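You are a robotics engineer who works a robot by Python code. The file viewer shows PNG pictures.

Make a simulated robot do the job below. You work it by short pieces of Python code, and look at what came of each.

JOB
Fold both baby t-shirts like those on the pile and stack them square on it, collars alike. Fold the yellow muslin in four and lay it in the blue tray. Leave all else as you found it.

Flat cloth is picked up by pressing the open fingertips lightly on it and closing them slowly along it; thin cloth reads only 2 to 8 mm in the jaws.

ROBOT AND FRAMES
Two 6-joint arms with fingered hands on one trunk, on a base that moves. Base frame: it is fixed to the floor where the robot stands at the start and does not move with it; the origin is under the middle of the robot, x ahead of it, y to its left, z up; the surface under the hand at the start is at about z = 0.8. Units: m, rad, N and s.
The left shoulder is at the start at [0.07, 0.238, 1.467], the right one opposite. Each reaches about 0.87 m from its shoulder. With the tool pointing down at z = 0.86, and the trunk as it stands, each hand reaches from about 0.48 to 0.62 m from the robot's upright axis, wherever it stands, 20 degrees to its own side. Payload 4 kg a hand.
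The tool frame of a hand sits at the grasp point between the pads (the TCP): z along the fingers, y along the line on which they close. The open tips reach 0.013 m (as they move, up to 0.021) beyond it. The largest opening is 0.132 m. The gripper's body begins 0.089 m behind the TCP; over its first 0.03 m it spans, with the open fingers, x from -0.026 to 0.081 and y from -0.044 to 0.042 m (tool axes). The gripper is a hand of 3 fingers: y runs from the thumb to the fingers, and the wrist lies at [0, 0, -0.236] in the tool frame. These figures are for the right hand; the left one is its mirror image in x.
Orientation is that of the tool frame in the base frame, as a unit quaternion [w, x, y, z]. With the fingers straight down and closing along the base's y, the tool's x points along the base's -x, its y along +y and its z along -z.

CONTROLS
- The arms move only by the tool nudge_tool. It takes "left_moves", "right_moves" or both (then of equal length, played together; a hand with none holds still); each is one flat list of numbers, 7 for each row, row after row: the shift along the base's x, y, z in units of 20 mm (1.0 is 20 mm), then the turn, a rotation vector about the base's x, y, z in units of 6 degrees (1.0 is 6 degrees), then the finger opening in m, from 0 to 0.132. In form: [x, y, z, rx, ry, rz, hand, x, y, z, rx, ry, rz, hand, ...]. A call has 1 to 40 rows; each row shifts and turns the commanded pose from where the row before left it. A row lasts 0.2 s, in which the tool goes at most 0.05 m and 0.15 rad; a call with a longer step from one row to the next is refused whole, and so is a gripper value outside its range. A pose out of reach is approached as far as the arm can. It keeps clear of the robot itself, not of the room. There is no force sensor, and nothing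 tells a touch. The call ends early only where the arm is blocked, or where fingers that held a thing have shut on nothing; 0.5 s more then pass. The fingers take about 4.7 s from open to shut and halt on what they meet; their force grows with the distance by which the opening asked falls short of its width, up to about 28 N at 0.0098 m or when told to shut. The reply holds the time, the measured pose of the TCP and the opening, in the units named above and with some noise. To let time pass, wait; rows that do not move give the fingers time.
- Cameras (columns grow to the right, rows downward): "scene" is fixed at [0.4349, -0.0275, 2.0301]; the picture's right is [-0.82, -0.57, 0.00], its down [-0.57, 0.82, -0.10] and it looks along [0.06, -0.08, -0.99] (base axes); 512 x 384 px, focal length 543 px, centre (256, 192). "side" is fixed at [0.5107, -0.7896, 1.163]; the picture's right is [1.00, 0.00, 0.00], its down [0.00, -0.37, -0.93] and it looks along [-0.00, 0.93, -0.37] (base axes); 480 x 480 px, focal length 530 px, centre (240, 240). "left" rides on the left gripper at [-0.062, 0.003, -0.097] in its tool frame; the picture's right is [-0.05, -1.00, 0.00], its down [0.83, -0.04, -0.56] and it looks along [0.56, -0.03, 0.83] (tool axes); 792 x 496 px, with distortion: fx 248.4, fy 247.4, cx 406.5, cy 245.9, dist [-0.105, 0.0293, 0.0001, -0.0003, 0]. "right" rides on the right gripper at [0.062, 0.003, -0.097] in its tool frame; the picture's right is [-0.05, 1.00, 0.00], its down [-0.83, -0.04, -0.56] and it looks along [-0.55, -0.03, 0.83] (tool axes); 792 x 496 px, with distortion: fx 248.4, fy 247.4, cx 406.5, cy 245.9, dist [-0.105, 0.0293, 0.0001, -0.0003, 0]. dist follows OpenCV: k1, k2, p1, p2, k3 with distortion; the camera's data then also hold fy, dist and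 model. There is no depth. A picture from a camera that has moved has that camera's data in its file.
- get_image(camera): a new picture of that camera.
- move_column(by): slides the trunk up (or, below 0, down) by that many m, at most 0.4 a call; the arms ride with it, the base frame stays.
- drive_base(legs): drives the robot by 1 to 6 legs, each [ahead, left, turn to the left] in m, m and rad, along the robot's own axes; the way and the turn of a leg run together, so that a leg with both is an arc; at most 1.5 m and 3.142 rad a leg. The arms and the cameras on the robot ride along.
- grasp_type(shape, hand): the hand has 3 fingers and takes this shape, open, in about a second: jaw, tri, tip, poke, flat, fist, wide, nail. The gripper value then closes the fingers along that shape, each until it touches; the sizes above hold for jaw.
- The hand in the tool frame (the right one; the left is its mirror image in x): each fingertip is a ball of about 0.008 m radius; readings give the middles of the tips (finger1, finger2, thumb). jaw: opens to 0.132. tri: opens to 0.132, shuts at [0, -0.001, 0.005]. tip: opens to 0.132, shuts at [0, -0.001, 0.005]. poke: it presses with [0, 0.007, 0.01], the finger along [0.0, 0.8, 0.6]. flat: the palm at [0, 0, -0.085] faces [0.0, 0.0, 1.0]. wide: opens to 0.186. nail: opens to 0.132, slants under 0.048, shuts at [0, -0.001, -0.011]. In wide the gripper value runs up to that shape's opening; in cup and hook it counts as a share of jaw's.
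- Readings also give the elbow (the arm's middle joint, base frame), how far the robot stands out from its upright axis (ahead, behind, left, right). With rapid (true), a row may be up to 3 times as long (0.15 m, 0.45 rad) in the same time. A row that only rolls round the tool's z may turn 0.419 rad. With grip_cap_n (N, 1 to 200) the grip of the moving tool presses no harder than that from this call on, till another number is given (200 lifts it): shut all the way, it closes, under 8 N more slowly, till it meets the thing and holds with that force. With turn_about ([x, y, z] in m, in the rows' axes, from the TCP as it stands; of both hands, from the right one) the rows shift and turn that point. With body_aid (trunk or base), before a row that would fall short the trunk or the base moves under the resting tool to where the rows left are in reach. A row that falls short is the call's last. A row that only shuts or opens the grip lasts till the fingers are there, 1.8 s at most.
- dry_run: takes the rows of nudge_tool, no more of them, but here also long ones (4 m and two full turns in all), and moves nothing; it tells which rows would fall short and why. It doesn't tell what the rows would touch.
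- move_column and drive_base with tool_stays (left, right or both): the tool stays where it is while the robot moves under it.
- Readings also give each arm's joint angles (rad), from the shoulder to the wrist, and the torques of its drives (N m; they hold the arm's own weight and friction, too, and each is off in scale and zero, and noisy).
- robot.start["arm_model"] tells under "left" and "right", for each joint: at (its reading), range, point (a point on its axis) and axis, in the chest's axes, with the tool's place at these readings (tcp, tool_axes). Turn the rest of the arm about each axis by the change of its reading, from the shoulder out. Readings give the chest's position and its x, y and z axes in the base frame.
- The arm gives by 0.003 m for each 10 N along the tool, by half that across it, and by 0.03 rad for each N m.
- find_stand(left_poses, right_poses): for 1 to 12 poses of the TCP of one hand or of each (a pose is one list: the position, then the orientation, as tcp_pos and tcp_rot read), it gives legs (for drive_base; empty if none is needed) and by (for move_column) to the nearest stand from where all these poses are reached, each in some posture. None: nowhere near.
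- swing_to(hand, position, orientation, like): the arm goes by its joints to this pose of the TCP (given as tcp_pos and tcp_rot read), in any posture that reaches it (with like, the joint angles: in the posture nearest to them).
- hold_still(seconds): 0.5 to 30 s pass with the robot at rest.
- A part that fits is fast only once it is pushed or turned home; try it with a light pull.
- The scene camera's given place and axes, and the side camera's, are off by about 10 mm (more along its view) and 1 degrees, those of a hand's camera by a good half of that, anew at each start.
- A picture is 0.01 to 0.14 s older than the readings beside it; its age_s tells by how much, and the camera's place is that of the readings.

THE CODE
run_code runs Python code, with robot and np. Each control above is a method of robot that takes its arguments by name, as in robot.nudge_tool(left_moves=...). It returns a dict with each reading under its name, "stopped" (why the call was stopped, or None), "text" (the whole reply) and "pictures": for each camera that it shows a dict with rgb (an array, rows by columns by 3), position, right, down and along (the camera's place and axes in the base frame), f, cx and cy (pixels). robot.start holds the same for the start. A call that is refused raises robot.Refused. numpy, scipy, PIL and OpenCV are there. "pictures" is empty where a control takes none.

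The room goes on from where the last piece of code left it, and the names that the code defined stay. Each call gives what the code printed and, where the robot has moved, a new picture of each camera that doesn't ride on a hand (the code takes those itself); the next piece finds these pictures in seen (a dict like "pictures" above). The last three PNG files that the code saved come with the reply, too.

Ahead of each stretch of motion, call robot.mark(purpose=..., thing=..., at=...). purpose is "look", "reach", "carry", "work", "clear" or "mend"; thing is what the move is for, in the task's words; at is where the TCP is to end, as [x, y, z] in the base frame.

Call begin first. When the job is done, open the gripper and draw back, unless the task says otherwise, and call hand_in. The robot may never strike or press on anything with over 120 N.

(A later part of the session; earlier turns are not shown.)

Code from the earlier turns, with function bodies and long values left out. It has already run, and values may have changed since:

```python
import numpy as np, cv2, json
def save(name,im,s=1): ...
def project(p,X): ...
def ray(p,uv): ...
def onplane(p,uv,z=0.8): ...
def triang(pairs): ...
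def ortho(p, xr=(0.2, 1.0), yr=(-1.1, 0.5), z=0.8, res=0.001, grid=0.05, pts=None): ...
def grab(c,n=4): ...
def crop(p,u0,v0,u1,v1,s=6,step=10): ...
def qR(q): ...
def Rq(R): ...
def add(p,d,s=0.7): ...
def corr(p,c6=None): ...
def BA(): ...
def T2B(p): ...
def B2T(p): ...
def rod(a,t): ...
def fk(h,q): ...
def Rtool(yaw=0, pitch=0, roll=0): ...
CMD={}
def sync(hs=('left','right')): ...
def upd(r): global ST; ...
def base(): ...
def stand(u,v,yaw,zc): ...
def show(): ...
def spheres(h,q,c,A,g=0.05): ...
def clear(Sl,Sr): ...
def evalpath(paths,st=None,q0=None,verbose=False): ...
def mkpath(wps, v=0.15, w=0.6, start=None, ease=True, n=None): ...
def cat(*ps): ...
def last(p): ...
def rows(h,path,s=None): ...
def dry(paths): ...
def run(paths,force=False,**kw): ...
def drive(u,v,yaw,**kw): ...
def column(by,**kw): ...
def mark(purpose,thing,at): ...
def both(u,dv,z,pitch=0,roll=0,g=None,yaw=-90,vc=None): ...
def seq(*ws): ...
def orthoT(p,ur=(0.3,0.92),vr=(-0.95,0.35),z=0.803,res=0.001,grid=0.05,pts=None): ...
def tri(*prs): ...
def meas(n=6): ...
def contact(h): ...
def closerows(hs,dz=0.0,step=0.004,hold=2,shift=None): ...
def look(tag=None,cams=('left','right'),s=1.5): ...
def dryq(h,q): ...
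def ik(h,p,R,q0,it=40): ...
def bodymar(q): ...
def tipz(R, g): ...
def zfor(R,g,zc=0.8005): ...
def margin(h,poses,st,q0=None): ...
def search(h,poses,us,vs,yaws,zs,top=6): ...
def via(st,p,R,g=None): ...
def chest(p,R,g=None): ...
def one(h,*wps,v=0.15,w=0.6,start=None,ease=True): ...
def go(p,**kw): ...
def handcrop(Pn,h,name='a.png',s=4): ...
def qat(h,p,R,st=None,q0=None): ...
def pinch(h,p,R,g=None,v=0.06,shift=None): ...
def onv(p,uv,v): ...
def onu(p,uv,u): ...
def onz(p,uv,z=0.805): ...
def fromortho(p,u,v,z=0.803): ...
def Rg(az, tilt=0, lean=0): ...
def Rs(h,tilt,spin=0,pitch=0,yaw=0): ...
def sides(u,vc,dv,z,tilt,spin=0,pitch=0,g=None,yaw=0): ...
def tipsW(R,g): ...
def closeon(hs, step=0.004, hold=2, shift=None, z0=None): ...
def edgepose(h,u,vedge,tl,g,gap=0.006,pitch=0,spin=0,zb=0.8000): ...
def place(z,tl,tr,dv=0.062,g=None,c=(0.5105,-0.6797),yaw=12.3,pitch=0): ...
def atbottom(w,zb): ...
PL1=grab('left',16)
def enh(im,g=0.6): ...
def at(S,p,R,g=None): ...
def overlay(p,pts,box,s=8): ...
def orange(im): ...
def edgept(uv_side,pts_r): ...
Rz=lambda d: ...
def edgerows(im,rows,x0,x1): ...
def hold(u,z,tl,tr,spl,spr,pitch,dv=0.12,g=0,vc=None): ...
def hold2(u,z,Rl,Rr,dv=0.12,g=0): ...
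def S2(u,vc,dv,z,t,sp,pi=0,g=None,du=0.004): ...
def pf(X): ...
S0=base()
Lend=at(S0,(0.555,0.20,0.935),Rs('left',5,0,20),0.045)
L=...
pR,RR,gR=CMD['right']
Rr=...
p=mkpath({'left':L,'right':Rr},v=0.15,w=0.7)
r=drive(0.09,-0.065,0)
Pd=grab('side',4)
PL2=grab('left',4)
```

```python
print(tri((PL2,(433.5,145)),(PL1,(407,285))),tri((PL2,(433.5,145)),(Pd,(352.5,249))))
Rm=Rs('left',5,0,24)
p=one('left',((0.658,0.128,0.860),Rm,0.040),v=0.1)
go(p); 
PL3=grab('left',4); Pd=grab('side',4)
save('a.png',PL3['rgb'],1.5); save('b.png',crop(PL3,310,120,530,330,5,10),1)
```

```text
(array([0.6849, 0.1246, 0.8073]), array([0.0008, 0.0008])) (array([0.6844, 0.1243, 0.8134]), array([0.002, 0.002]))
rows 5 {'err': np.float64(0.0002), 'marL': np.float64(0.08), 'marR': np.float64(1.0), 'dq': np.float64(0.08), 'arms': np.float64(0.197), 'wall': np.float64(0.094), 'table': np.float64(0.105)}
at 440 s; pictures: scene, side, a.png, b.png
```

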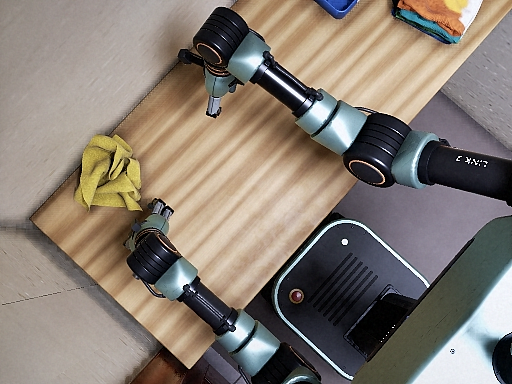

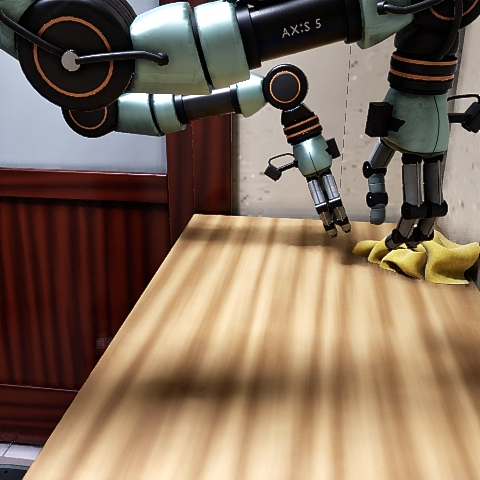

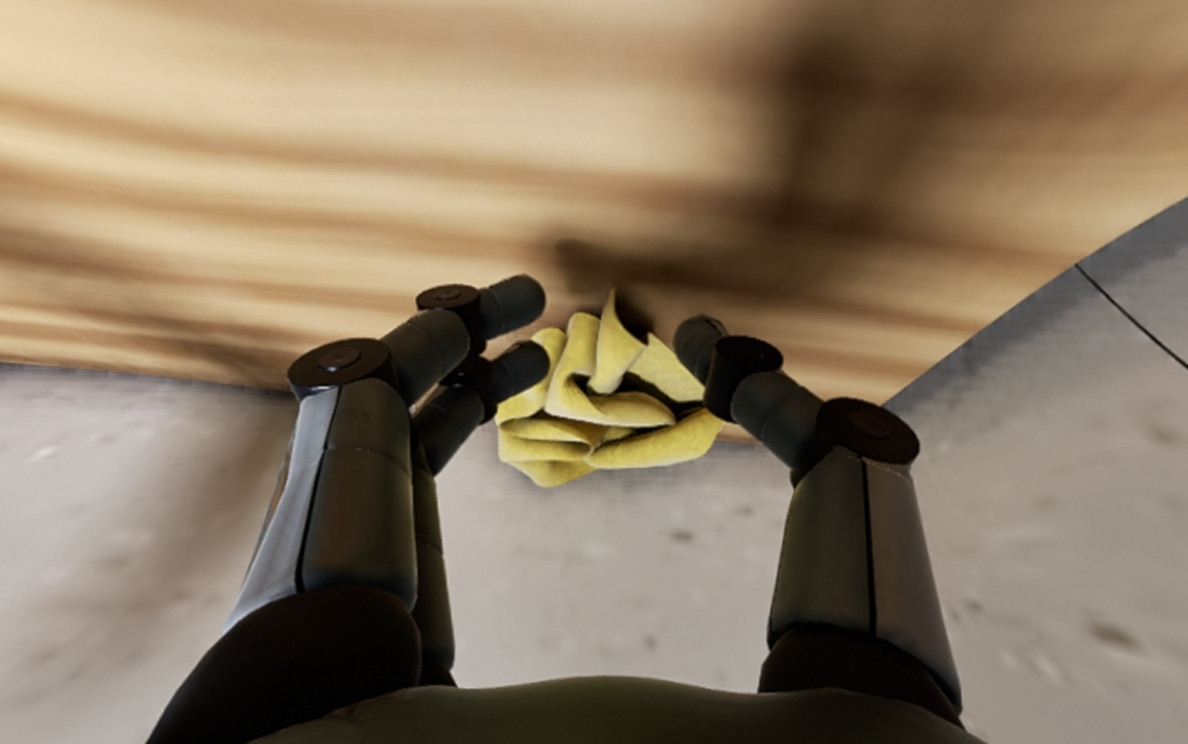

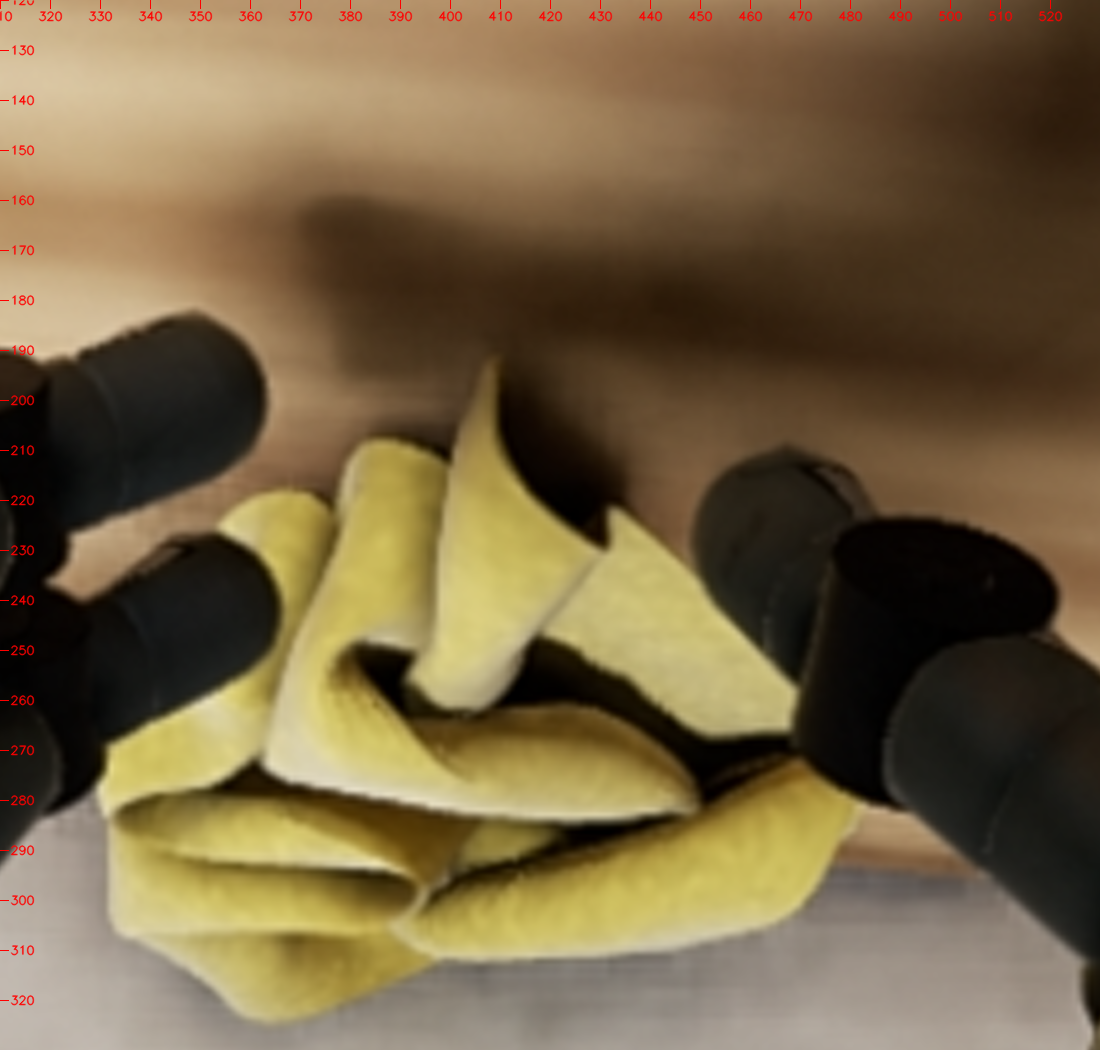

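```python
print(tri((PL3,(409,191)),(PL2,(433.5,145)),(PL1,(407,285)),(Pd,(352.5,249))))
print('curl',tri((PL3,(431,229)),(PL2,(450,178)),(PL1,(425,301))))
print('loop2',tri((PL3,(388,208)),(PL2,(412,165)),(PL1,(396,303))))
Rm=Rs('left',3,0,40)
g=0.026
z=zfor(Rm,g,0.8015); print(z, tipsW(Rm,g))
G1=(np.array([0.697,0.1305,z]),Rm,g)
p=one('left',((0.672,0.131,0.838),Rs('left',4,0,36),0.028),G1,v=0.06)
go(p)
PL4=grab('left',4); Pd=grab('side',4)
save('a.png',crop(PL4,310,120,530,330,5,10),1); save('b.png',crop(Pd,310,205,420,290,8,10),1)
```

```text
(array([0.6838, 0.1241, 0.8114]), array([0.0005, 0.0004, 0.0031, 0.0038]))
curl (array([0.7074, 0.1415, 0.8227]), array([0.0006, 0.0009, 0.0011]))
loop2 (array([0.704 , 0.1078, 0.8102]), array([0.0007, 0.0026, 0.0019]))
0.8201964993078449 [[ 0.01169561 -0.0212329   0.0047304 ]
 [-0.00668946 -0.0212329  -0.0106965 ]
 [ 0.00330773  0.02176051 -0.003942  ]]
rows 6 {'err': np.float64(0.0001), 'marL': np.float64(0.05), 'marR': np.float64(1.0), 'dq': np.float64(0.14), 'arms': np.float64(0.223), 'wall': np.float64(0.094), 'table': np.float64(0.034)}
at 442 s; pictures: scene, side, a.png, b.png
```

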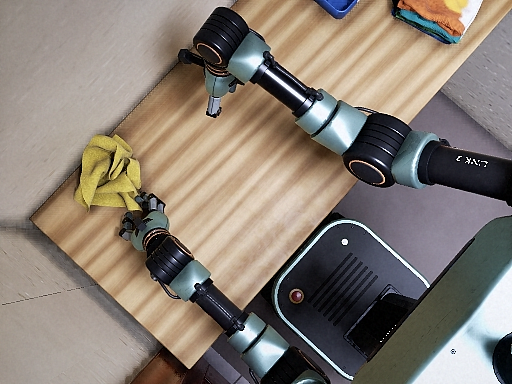

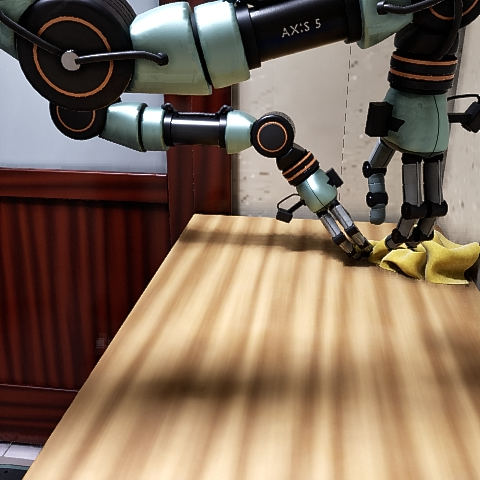

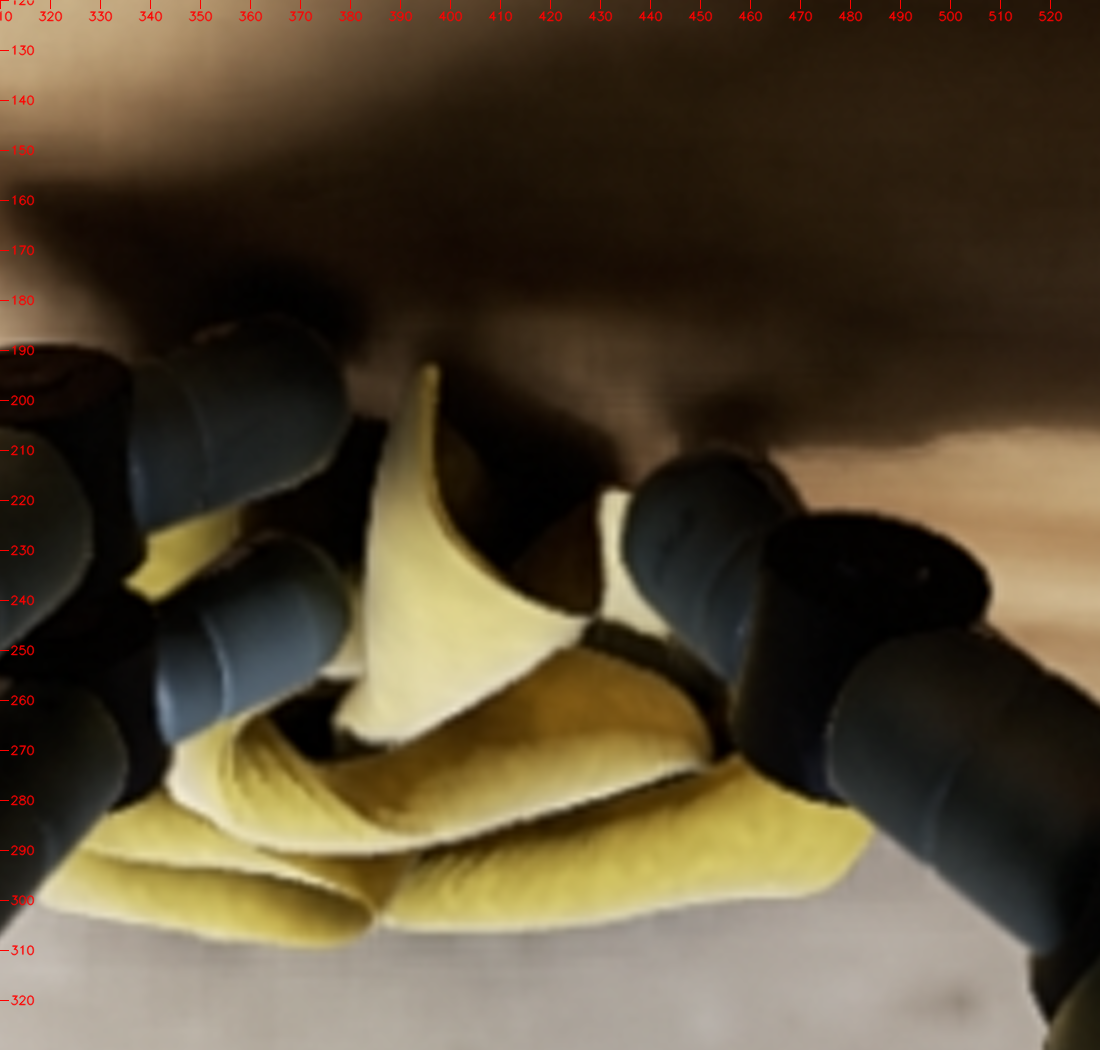

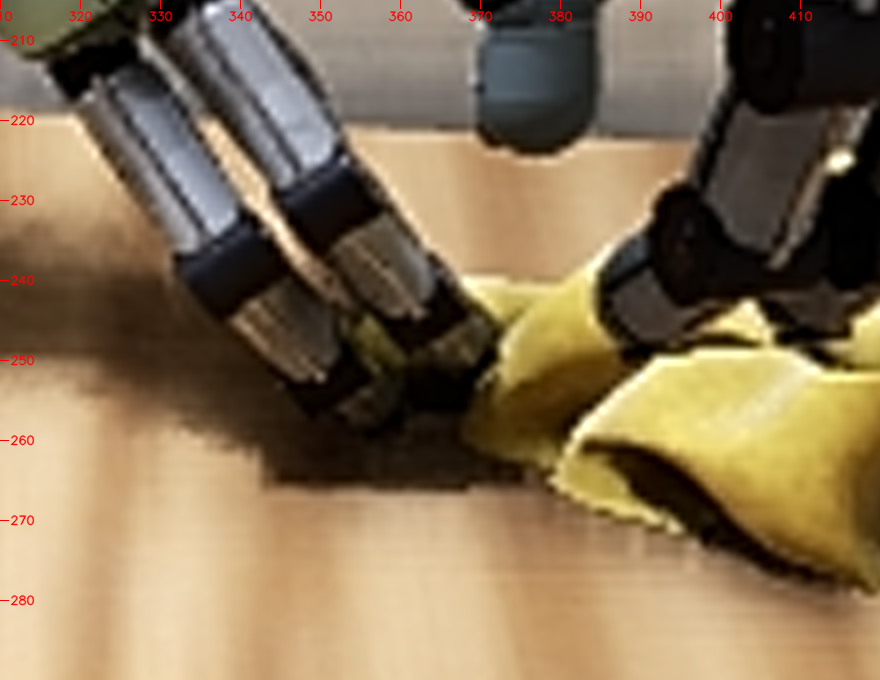

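```python
p=closeon(['left'],shift={'left':[-0.0015,-0.005,0]})
go(p); show()
PL4=grab('left',4)
save('a.png',crop(PL4,310,120,530,330,5,10),1)
```

```text
rows 9 {'err': np.float64(0.0001), 'marL': np.float64(0.05), 'marR': np.float64(1.0), 'dq': np.float64(0.0), 'arms': np.float64(0.223), 'wall': np.float64(0.094), 'table': np.float64(0.034)}
t 444.4 chest [ 0.094 -0.078  1.352] yaw -0.6 travel [-0.798, 0.142] out [0.7, 0.26, 0.3, 0.3]
left [0.6957 0.1263 0.8214] err [0.2 0.8 0.7] rot err 0.004 w 0.0055 tips [[-0.0115, 0.0042, 0.0012], [0.0116, 0.0063, 0.0032], [-0.0001, -0.004, 0.0]] 
   q [0.106, -0.042, 0.0, 1.456, 0.016, -0.864, -1.595] tau [8.67, -0.97, -0.25, 4.95, 0.09, 0.42, 0.04]
right [ 0.6936 -0.1615  0.962 ] err [0.3 1.7 0. ] rot err 0.002 w 0.037 tips [[0.0124, 0.0266, 0.0047], [-0.0122, 0.0268, 0.0045], [-0.0003, -0.028, 0.0042]] 
   q [0.756, -0.262, 0.0, 1.054, -0.054, -1.855, 1.339] tau [16.43, -3.38, -0.41, 5.82, 0.16, 0.0, 0.03]
at 444 s; pictures: scene, side, a.png
```

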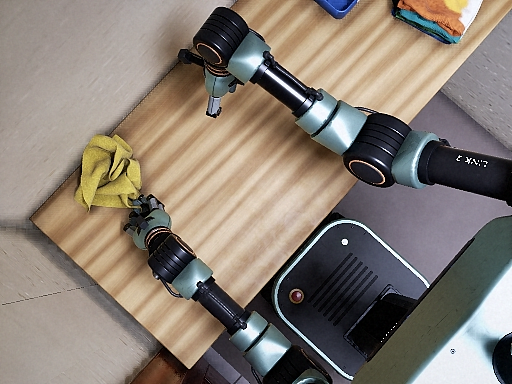

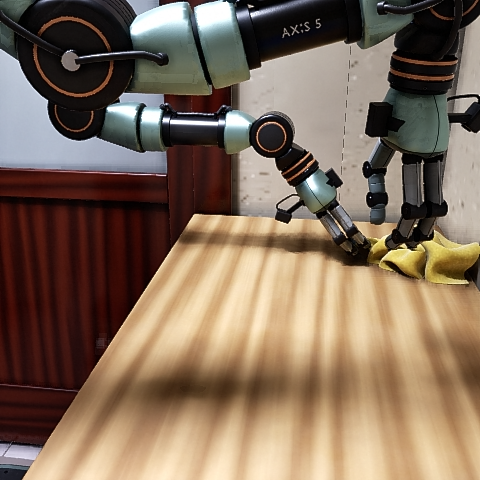

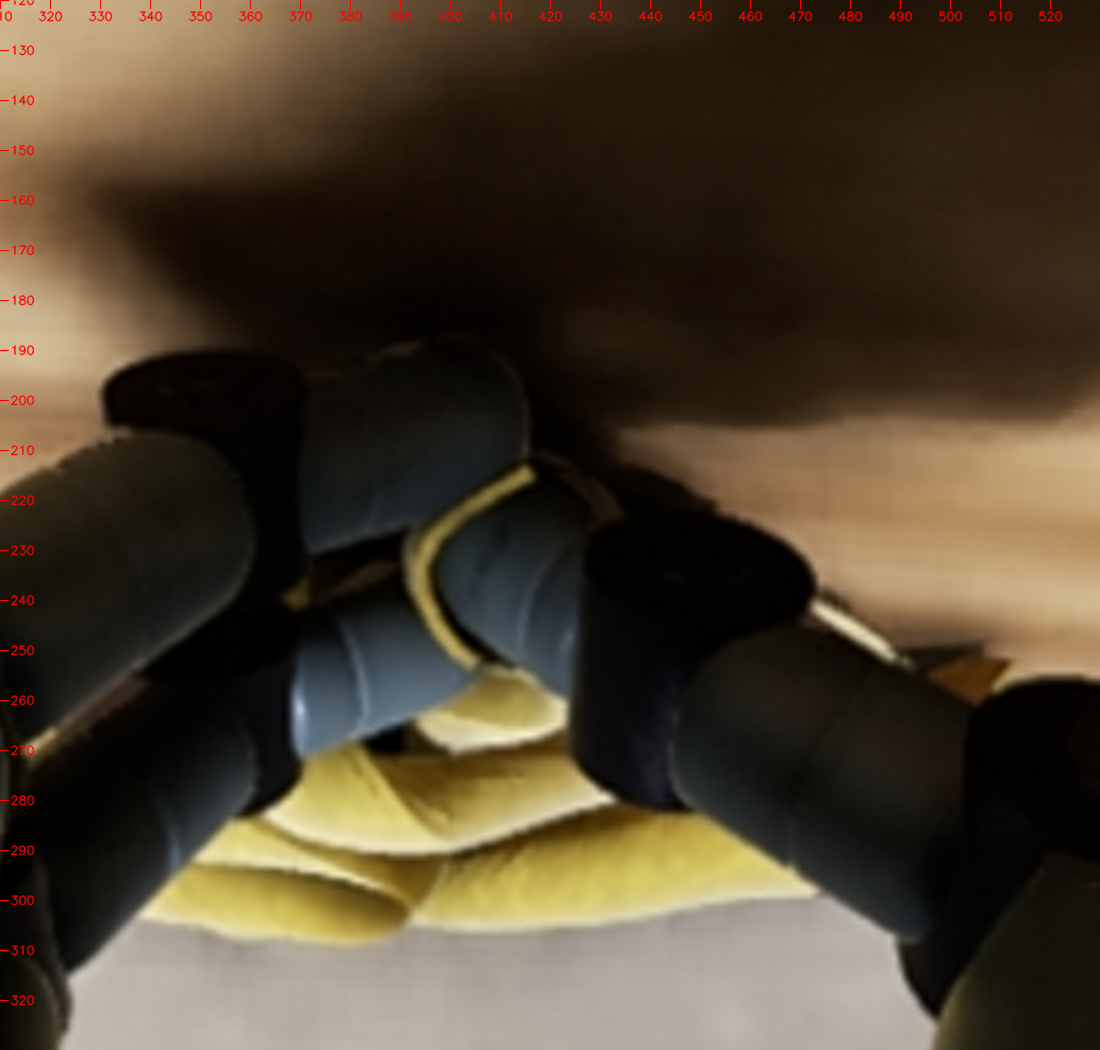

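```python
S0=base()
for zc in (1.352,1.42,1.49):
    S=stand(0.0906,-0.078,-0.6,zc)
    print('zc',zc)
    for x,y,z in [(0.56,0.04,1.22),(0.56,0.04,1.30),(0.62,0.0,1.22),(0.62,0.0,1.30)]:
        print(' L',x,y,z,[ (t,yw,round(margin('left',[at(S,(x,y,z),Rs('left',t,90,0,yw))[:2]],S),2)) for t in (40,55) for yw in (0,25,45)])
    for x,y,z in [(0.54,0.0,0.92),(0.60,-0.04,0.92)]:
        print(' R',x,y,z,[ (t,yw,round(margin('right',[at(S,(x,y,z),Rs('right',t,90,0,yw))[:2]],S),2)) for t in (50,70) for yw in (20,0,-25,-45)])
```

```text
zc 1.352
 L 0.56 0.04 1.22 [(40, 0, np.float64(-0.74)), (40, 25, np.float64(-0.53)), (40, 45, np.float64(-0.52)), (55, 0, np.float64(0.01)), (55, 25, np.float64(0.12)), (55, 45, np.float64(-0.13))]
 L 0.56 0.04 1.3 [(40, 0, np.float64(-0.98)), (40, 25, np.float64(-0.92)), (40, 45, np.float64(-1.03)), (55, 0, np.float64(-0.17)), (55, 25, np.float64(0.02)), (55, 45, np.float64(-0.12))]
 L 0.62 0.0 1.22 [(40, 0, np.float64(-0.05)), (40, 25, np.float64(0.03)), (40, 45, np.float64(-0.28)), (55, 0, np.float64(0.12)), (55, 25, np.float64(0.09)), (55, 45, np.float64(-0.15))]
 L 0.62 0.0 1.3 [(40, 0, np.float64(-0.27)), (40, 25, np.float64(-0.18)), (40, 45, np.float64(-0.19)), (55, 0, np.float64(0.07)), (55, 25, np.float64(0.13)), (55, 45, np.float64(-0.08))]
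 R 0.54 0.0 0.92 [(50, 20, np.float64(0.15)), (50, 0, np.float64(0.06)), (50, -25, np.float64(-0.1)), (50, -45, np.float64(-0.32)), (70, 20, np.float64(-0.14)), (70, 0, np.float64(0.17)), (70, -25, np.float64(-0.0)), (70, -45, np.float64(-0.22))]
 R 0.6 -0.04 0.92 [(50, 20, np.float64(-0.32)), (50, 0, np.float64(0.23)), (50, -25, np.float64(0.09)), (50, -45, np.float64(-0.08)), (70, 20, np.float64(-0.66)), (70, 0, np.float64(-0.16)), (70, -25, np.float64(0.16)), (70, -45, np.float64(-0.02))]
zc 1.42
 L 0.56 0.04 1.22 [(40, 0, np.float64(-0.41)), (40, 25, np.float64(-0.07)), (40, 45, np.float64(-0.32)), (55, 0, np.float64(0.08)), (55, 25, np.float64(0.11)), (55, 45, np.float64(-0.18))]
 L 0.56 0.04 1.3 [(40, 0, np.float64(-0.78)), (40, 25, np.float64(-0.6)), (40, 45, np.float64(-0.6)), (55, 0, np.float64(0.0)), (55, 25, np.float64(0.11)), (55, 45, np.float64(-0.12))]
 L 0.62 0.0 1.22 [(40, 0, np.float64(0.06)), (40, 25, np.float64(0.01)), (40, 45, np.float64(-0.35)), (55, 0, np.float64(0.19)), (55, 25, np.float64(0.06)), (55, 45, np.float64(-0.19))]
 L 0.62 0.0 1.3 [(40, 0, np.float64(-0.09)), (40, 25, np.float64(0.02)), (40, 45, np.float64(-0.26)), (55, 0, np.float64(0.11)), (55, 25, np.float64(0.1)), (55, 45, np.float64(-0.14))]
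 R 0.54 0.0 0.92 [(50, 20, np.float64(-0.21)), (50, 0, np.float64(0.09)), (50, -25, np.float64(-0.07)), (50, -45, np.float64(-0.25)), (70, 20, np.float64(-0.51)), (70, 0, np.float64(0.11)), (70, -25, np.float64(0.03)), (70, -45, np.float64(-0.16))]
 R 0.6 -0.04 0.92 [(50, 20, np.float64(-0.53)), (50, 0, np.float64(-0.03)), (50, -25, np.float64(0.11)), (50, -45, np.float64(-0.04)), (70, 20, np.float64(-1.0)), (70, 0, np.float64(-0.37)), (70, -25, np.float64(0.19)), (70, -45, np.float64(0.02))]
zc 1.49
 L 0.56 0.04 1.22 [(40, 0, np.float64(0.01)), (40, 25, np.float64(-0.02)), (40, 45, np.float64(-0.24)), (55, 0, np.float64(0.17)), (55, 25, np.float64(0.08)), (55, 45, np.float64(-0.19))]
 L 0.56 0.04 1.3 [(40, 0, np.float64(-0.46)), (40, 25, np.float64(-0.14)), (40, 45, np.float64(-0.31)), (55, 0, np.float64(0.07)), (55, 25, np.float64(0.12)), (55, 45, np.float64(-0.17))]
 L 0.62 0.0 1.22 [(40, 0, np.float64(0.12)), (40, 25, np.float64(-0.01)), (40, 45, np.float64(-0.29)), (55, 0, np.float64(0.2)), (55, 25, np.float64(0.04)), (55, 45, np.float64(-0.2))]
 L 0.62 0.0 1.3 [(40, 0, np.float64(0.05)), (40, 25, np.float64(0.01)), (40, 45, np.float64(-0.35)), (55, 0, np.float64(0.18)), (55, 25, np.float64(0.07)), (55, 45, np.float64(-0.18))]
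 R 0.54 0.0 0.92 [(50, 20, np.float64(-0.46)), (50, 0, np.float64(0.07)), (50, -25, np.float64(-0.01)), (50, -45, np.float64(-0.17)), (70, 20, np.float64(-0.91)), (70, 0, np.float64(-0.37)), (70, -25, np.float64(0.1)), (70, -45, np.float64(-0.08))]
 R 0.6 -0.04 0.92 [(50, 20, np.float64(-0.87)), (50, 0, np.float64(-0.42)), (50, -25, np.float64(0.16)), (50, -45, np.float64(0.01)), (70, 20, np.float64(-1.39)), (70, 0, np.float64(-0.79)), (70, -25, np.float64(-0.32)), (70, -45, np.float64(0.08))]
at 444 s; pictures: none, as the robot has not moved
```

```python
S0=base()
L=[at(S0,(0.585,0.20,0.90),Rs('left',12,14,34),0.0),at(S0,(0.585,0.15,1.04),Rs('left',34,46,18,6),0.0),at(S0,(0.595,0.08,1.17),Rs('left',50,76,6,12),0.0),at(S0,(0.60,0.03,1.27),Rs('left',57,90,0,15),0.0)]
Rr=[at(S0,(0.58,-0.11,0.965),Rs('right',20,160,0,14),0.038),at(S0,(0.55,-0.14,0.97),Rs('right',40,130,0,0),0.04),at(S0,(0.52,-0.15,0.97),Rs('right',60,105,0,-15),0.04),at(S0,(0.50,-0.15,0.97),Rs('right',72,90,0,-25),0.04)]
p=mkpath({'left':L,'right':Rr},v=0.15,w=0.6)
print(len(p['left']),evalpath(p)[0]); t=dry(p); print(t)
if t.startswith('every'):
    mark('work','yellow muslin: lift it by a corner so that it hangs open',L[-1][0])
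    go(p); robot.hold_still(seconds=1.0); show()
    Ps=grab('scene',2); Pd=grab('side',2); PL=grab('left',1); PR=grab('right',2); look()
```

```text
22 {'err': np.float64(0.0), 'marL': np.float64(0.06), 'marR': np.float64(0.06), 'dq': np.float64(0.15), 'arms': np.float64(0.237), 'wall': np.float64(0.066), 'table': np.float64(0.053)}
every row is in reach
left fingertips at the last pose, as now bent (base frame): [[0.692, -0.142, 1.278], [0.692, -0.129, 1.257], [0.683, -0.135, 1.269]]
right fingertips at the last pose, as now bent (base frame): [[0.592, -0.307, 0.978], [0.588, -0.313, 0.956], [0.543, -0.281, 0.967]]
rows 22 {'err': np.float64(0.0), 'marL': np.float64(0.06), 'marR': np.float64(0.06), 'dq': np.float64(0.15), 'arms': np.float64(0.237), 'wall': np.float64(0.066), 'table': np.float64(0.053)}
t 450.0 chest [ 0.094 -0.079  1.352] yaw -0.6 travel [-0.798, 0.142] out [0.65, 0.26, 0.29, 0.41]
left [ 0.6985 -0.0529  1.2679] err [ 0.5  0.8 -0.4] rot err 0.005 w 0.0015 tips [[-0.0122, 0.002, 0.0018], [0.0121, 0.0046, 0.0032], [0.0009, -0.0021, 0.0002]] 
   q [0.871, -0.042, 0.0, 1.606, 0.969, -1.868, 0.894] tau [15.36, -0.52, -0.32, 3.3, 0.59, 0.45, 0.07]
right [ 0.595  -0.2322  0.9684] err [-0.3  0.6 -0.2] rot err 0.005 w 0.038 tips [[0.0124, 0.0266, 0.0047], [-0.0116, 0.028, 0.0053], [0.0009, -0.0284, 0.0038]] 
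   q [-0.024, 0.365, 0.0, 1.663, 1.559, -1.152, 0.222] tau [7.66, 4.45, -0.23, 5.88, 0.82, 0.13, 0.07]
at 458 s; pictures: scene, side, a.png
```

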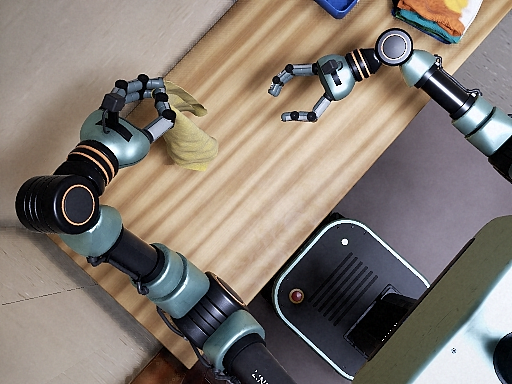

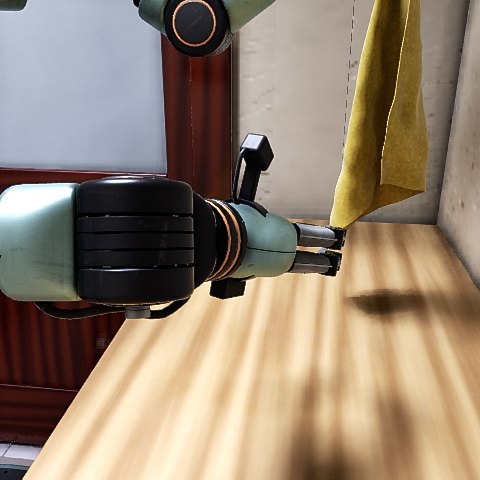

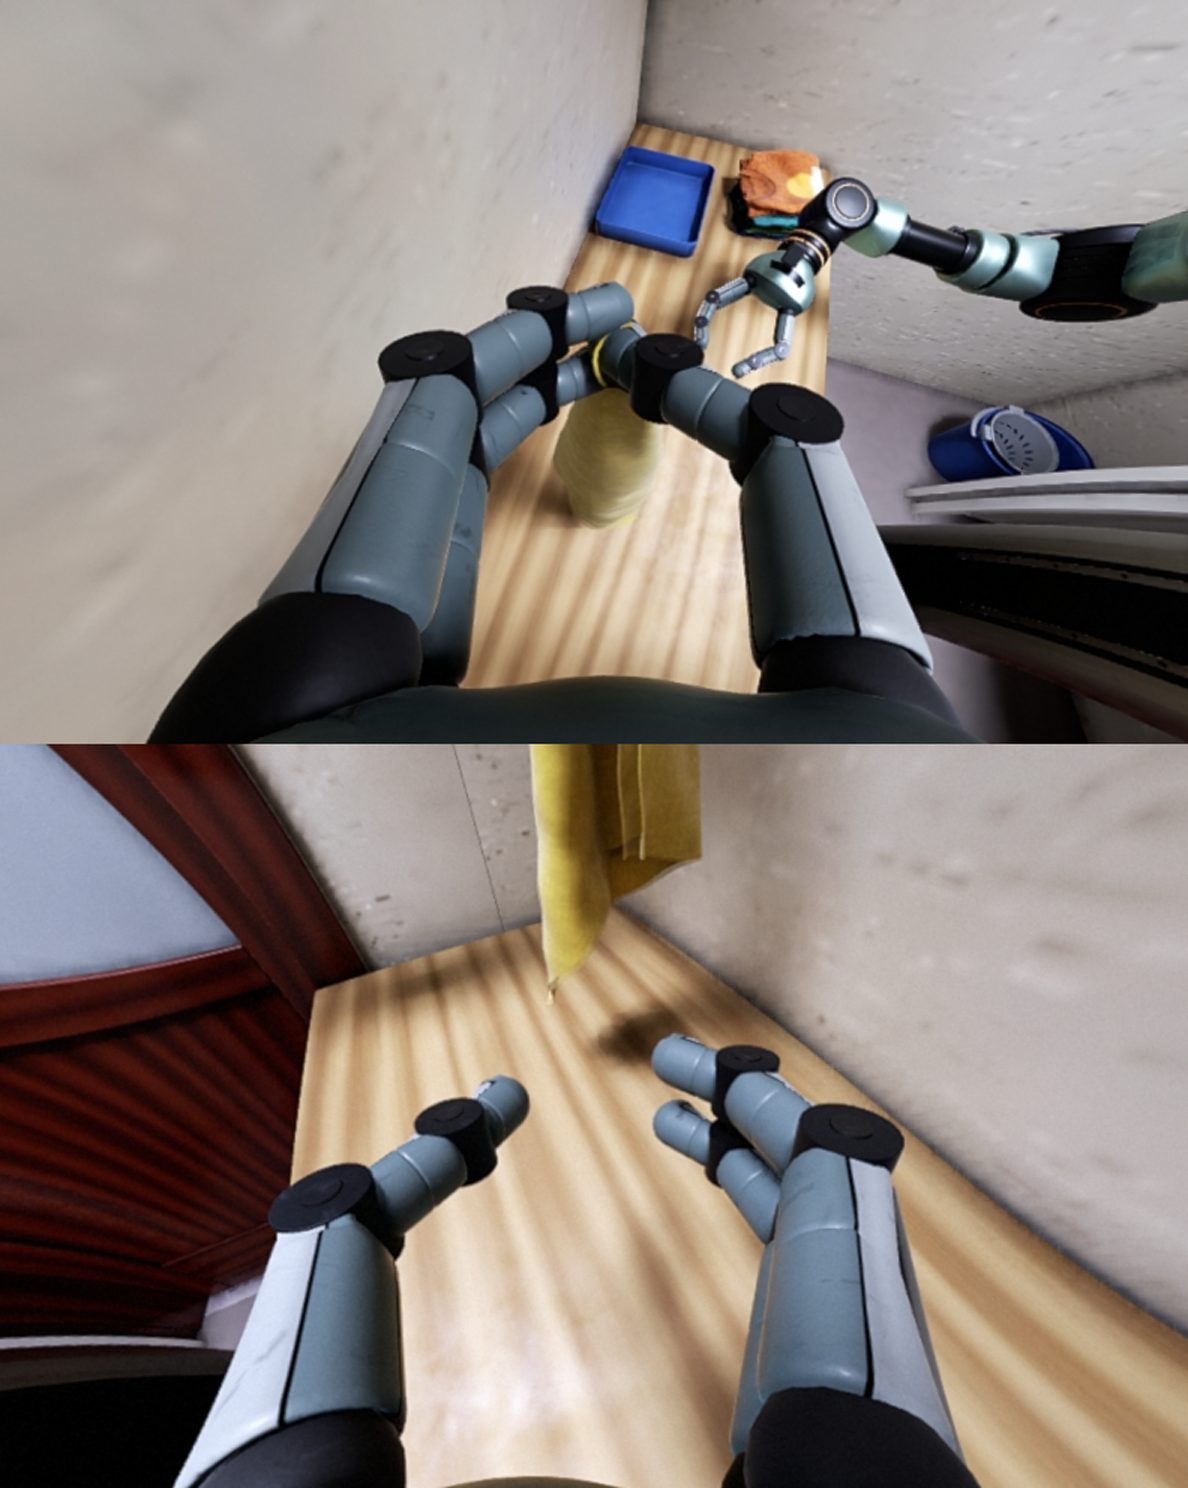

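```python
upd(robot.hold_still(seconds=3.0))
ims=[grab('side',1) for i in range(2)]
PRa=grab('right',1); Pd=grab('side',1); Ps=grab('scene',1); PL=grab('left',1); PRb=grab('right',1)
save('a.png',np.hstack([crop(i,310,0,450,260,4,20) for i in (ims[0],Pd)]),1)
save('b.png',np.hstack([crop(i,330,0,500,200,4,20) for i in (PRa,PRb)]),1)
save('c.png',crop(Ps,120,50,260,200,7,10),1)
```

```text
at 462 s; pictures: scene, side, a.png, b.png, c.png
```

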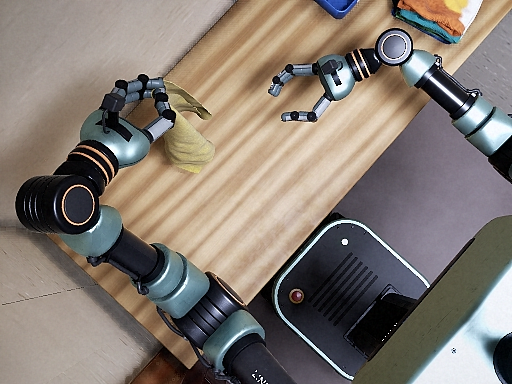

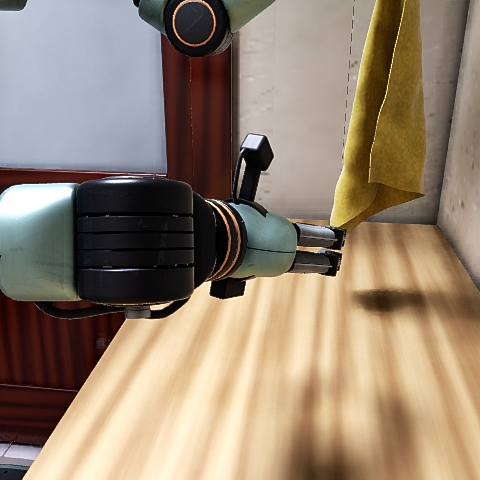

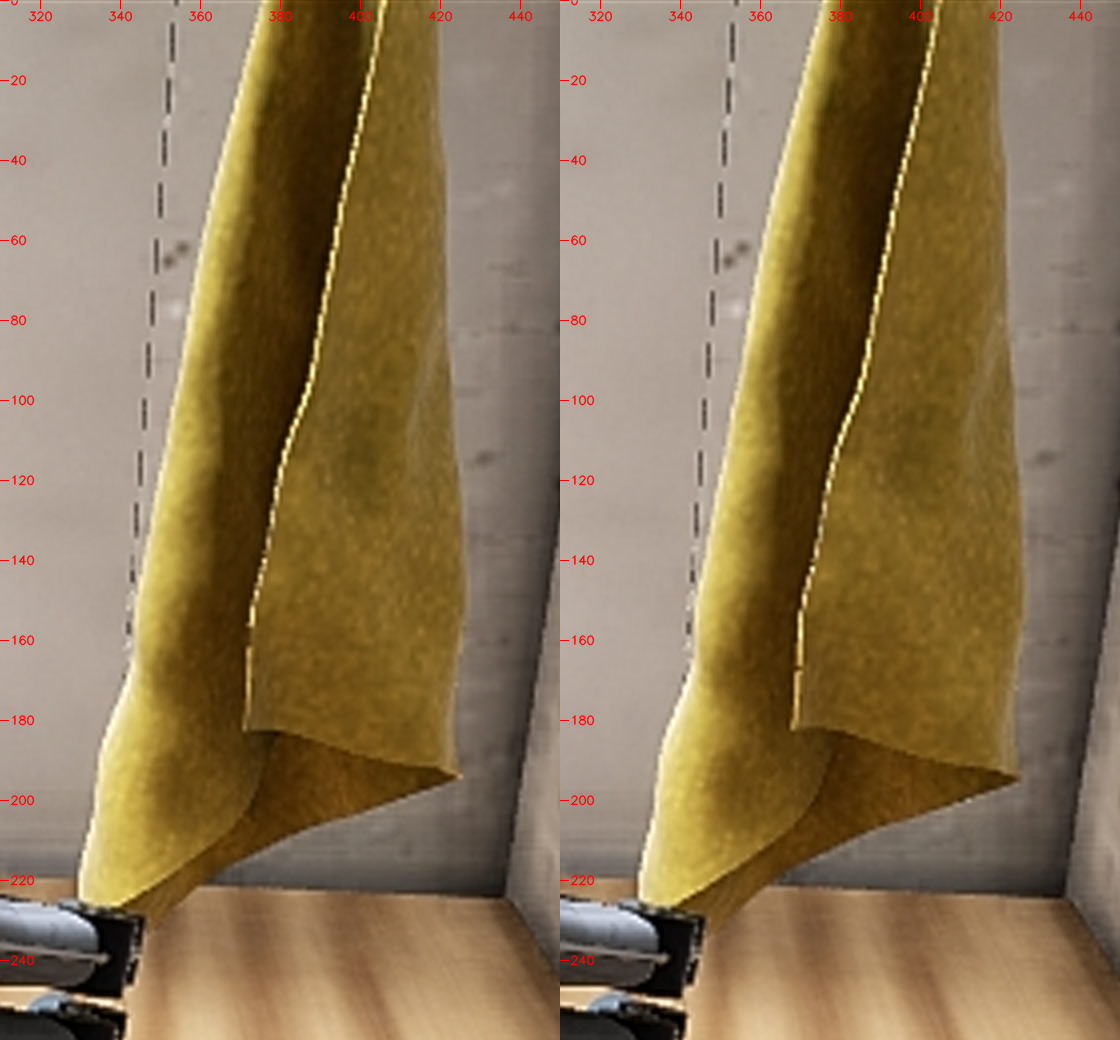

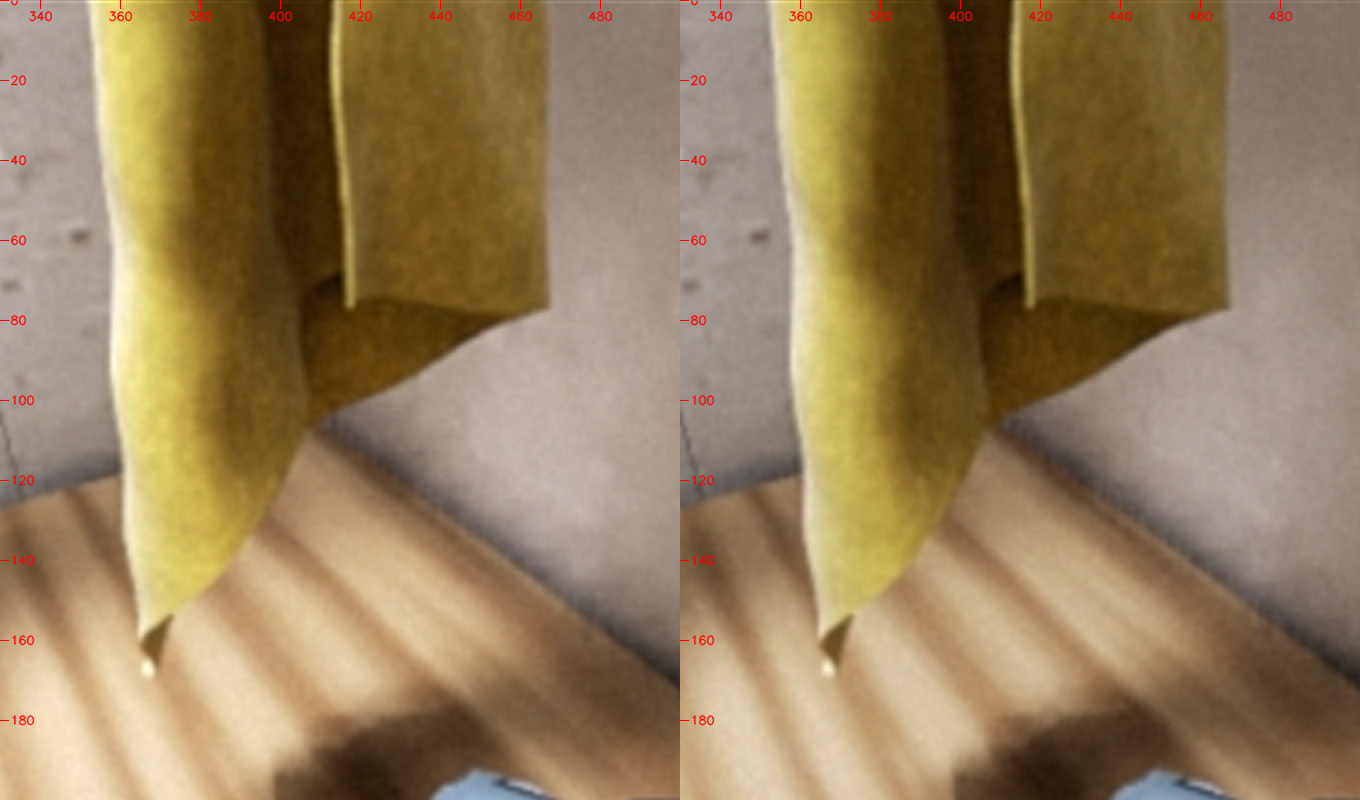

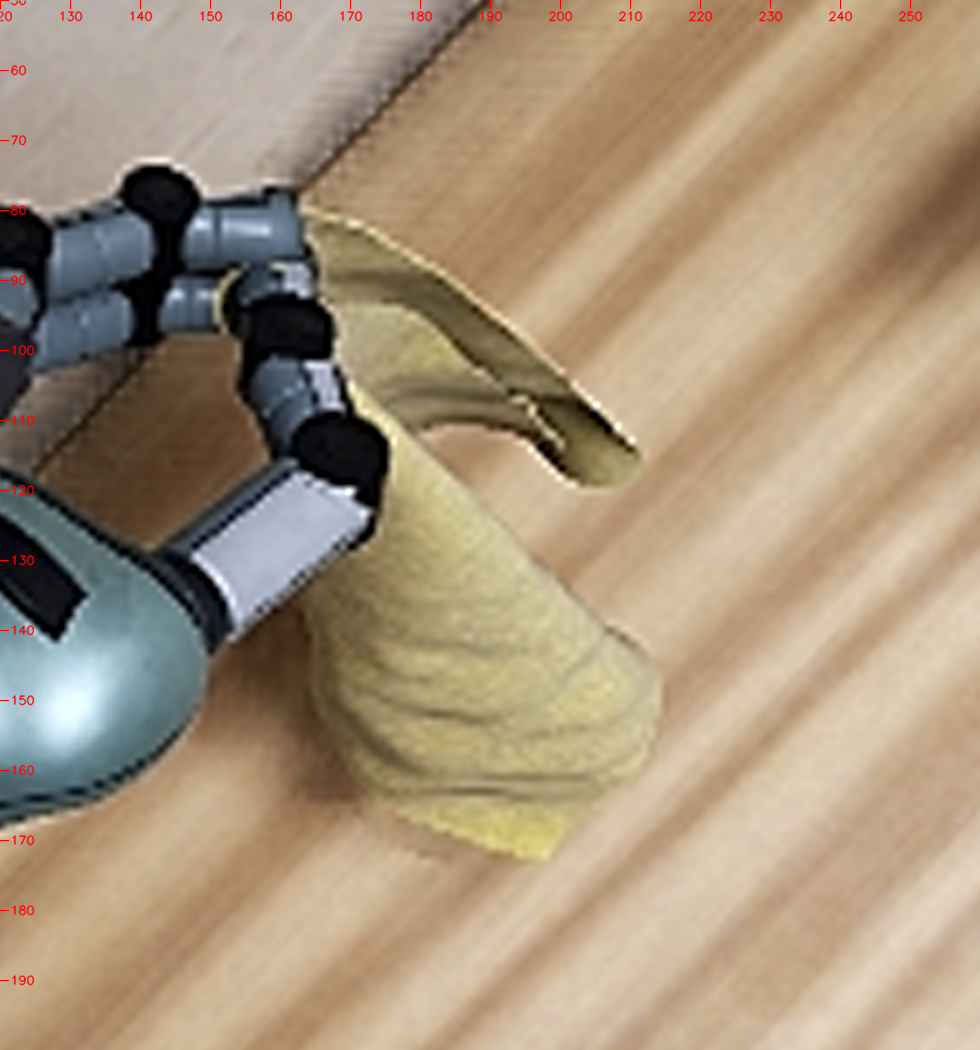

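```python
Pd=grab('side',3); PR=grab('right',3); Ps=grab('scene',3)
print('corner',tri((Pd,(368.5,182)),(PR,(417.5,77))),tri((Pd,(368.5,182)),(PR,(417.5,77)),(Ps,(200,114))))
print('bend',tri((Pd,(425,194)),(PR,(467,77))))
print('bottom',tri((Ps,(198,172.5)),(PR,(367,169))))
save('a.png',np.hstack([crop(Pd,330,100,450,240,5,10),crop(PR,360,0,480,140,5,10)]),1)
save('c.png',orthoT(Ps,(0.60,0.82),(-0.16,0.06),0.975,0.00025,0.02),1)
```

```text
corner (array([ 0.6727, -0.1128,  0.996 ]), array([0.0007, 0.0007])) (array([ 0.6825, -0.101 ,  0.9938]), array([0.0083, 0.0043, 0.012 ]))
bend (array([ 0.7455, -0.0788,  0.975 ]), array([0., 0.]))
bottom (array([ 0.641 , -0.0205,  0.8701]), array([0.0002, 0.0002]))
at 462 s; pictures: a.png, c.png
```

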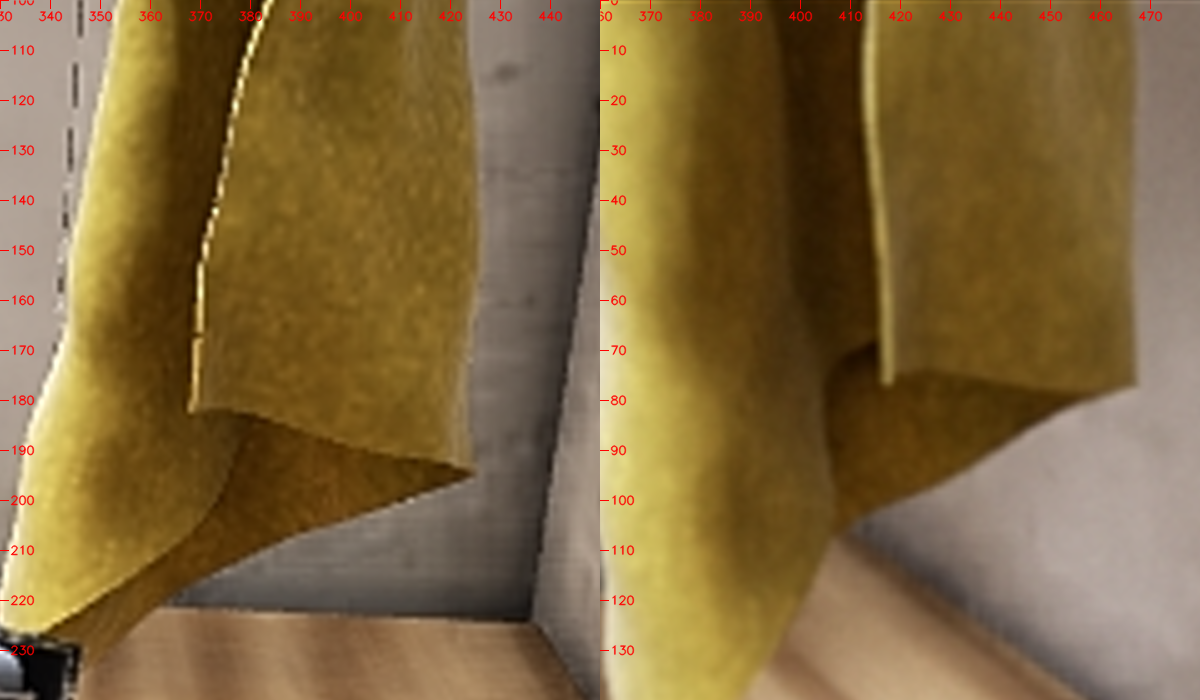

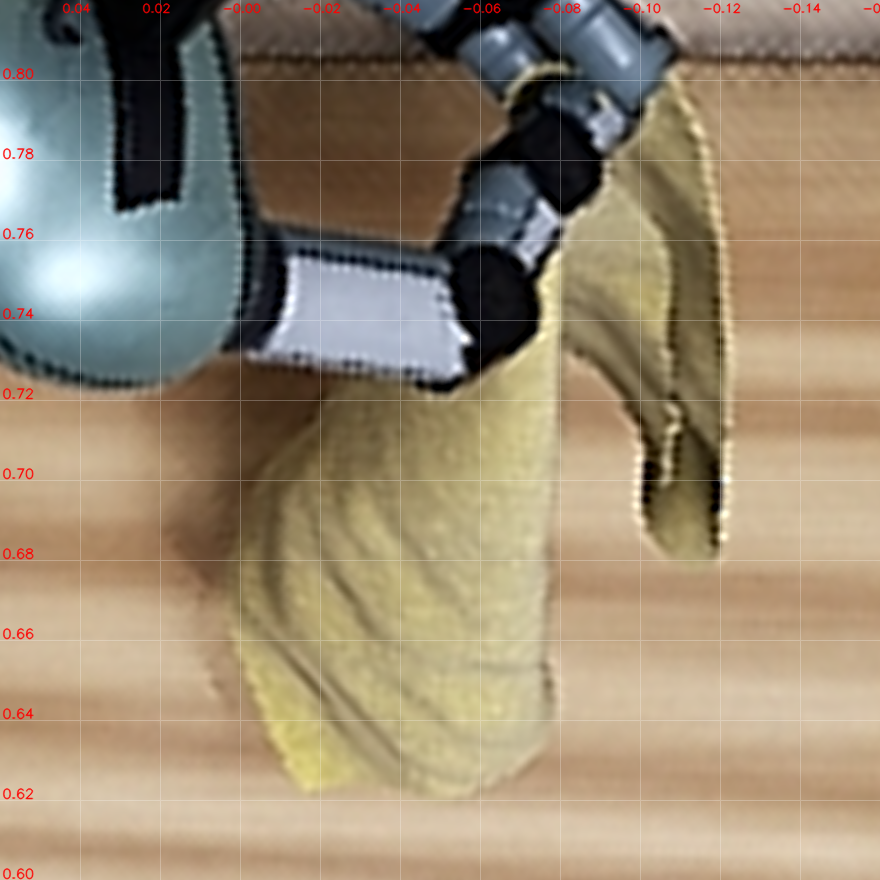

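```python
cn=np.array([0.6735,-0.115,0.995]); hd=np.array([np.cos(np.radians(53)),np.sin(np.radians(53)),0])
Rr2=Rs('right',76,90,0,-37)
Gt=cn+0.011*hd+[0,0,0.014]
pre=Gt-0.05*Rr2[:,2]
print(qat('right',Gt,Rr2),qat('right',pre,Rr2))
p=one('right',(pre,Rr2,0.032),v=0.1)
mark('reach','yellow muslin: the next corner',Gt)
go(p)
Pd=grab('side',2); PR=grab('right',2); Ps=grab('scene',2)
save('a.png',overlay(PR,[(cn,(255,0,0)),(Gt,(0,255,0))],(300,40,520,260),5),1)
save('c.png',orthoT(Ps,(0.60,0.82),(-0.2,0.02),0.995,0.00025,0.02),1)
```

```text
(array([ 0.12, -0.09,  0.  ,  1.63,  1.07, -1.02,  0.38]), 0.0001, -0.0) (array([ 0.04,  0.03,  0.  ,  1.77,  1.15, -1.04,  0.44]), 0.0, 0.09)
rows 7 {'err': np.float64(0.0002), 'marL': np.float64(1.0), 'marR': np.float64(0.09), 'dq': np.float64(0.07), 'arms': np.float64(0.205), 'wall': np.float64(0.107), 'table': np.float64(0.156)}
at 464 s; pictures: scene, side, a.png, c.png
```

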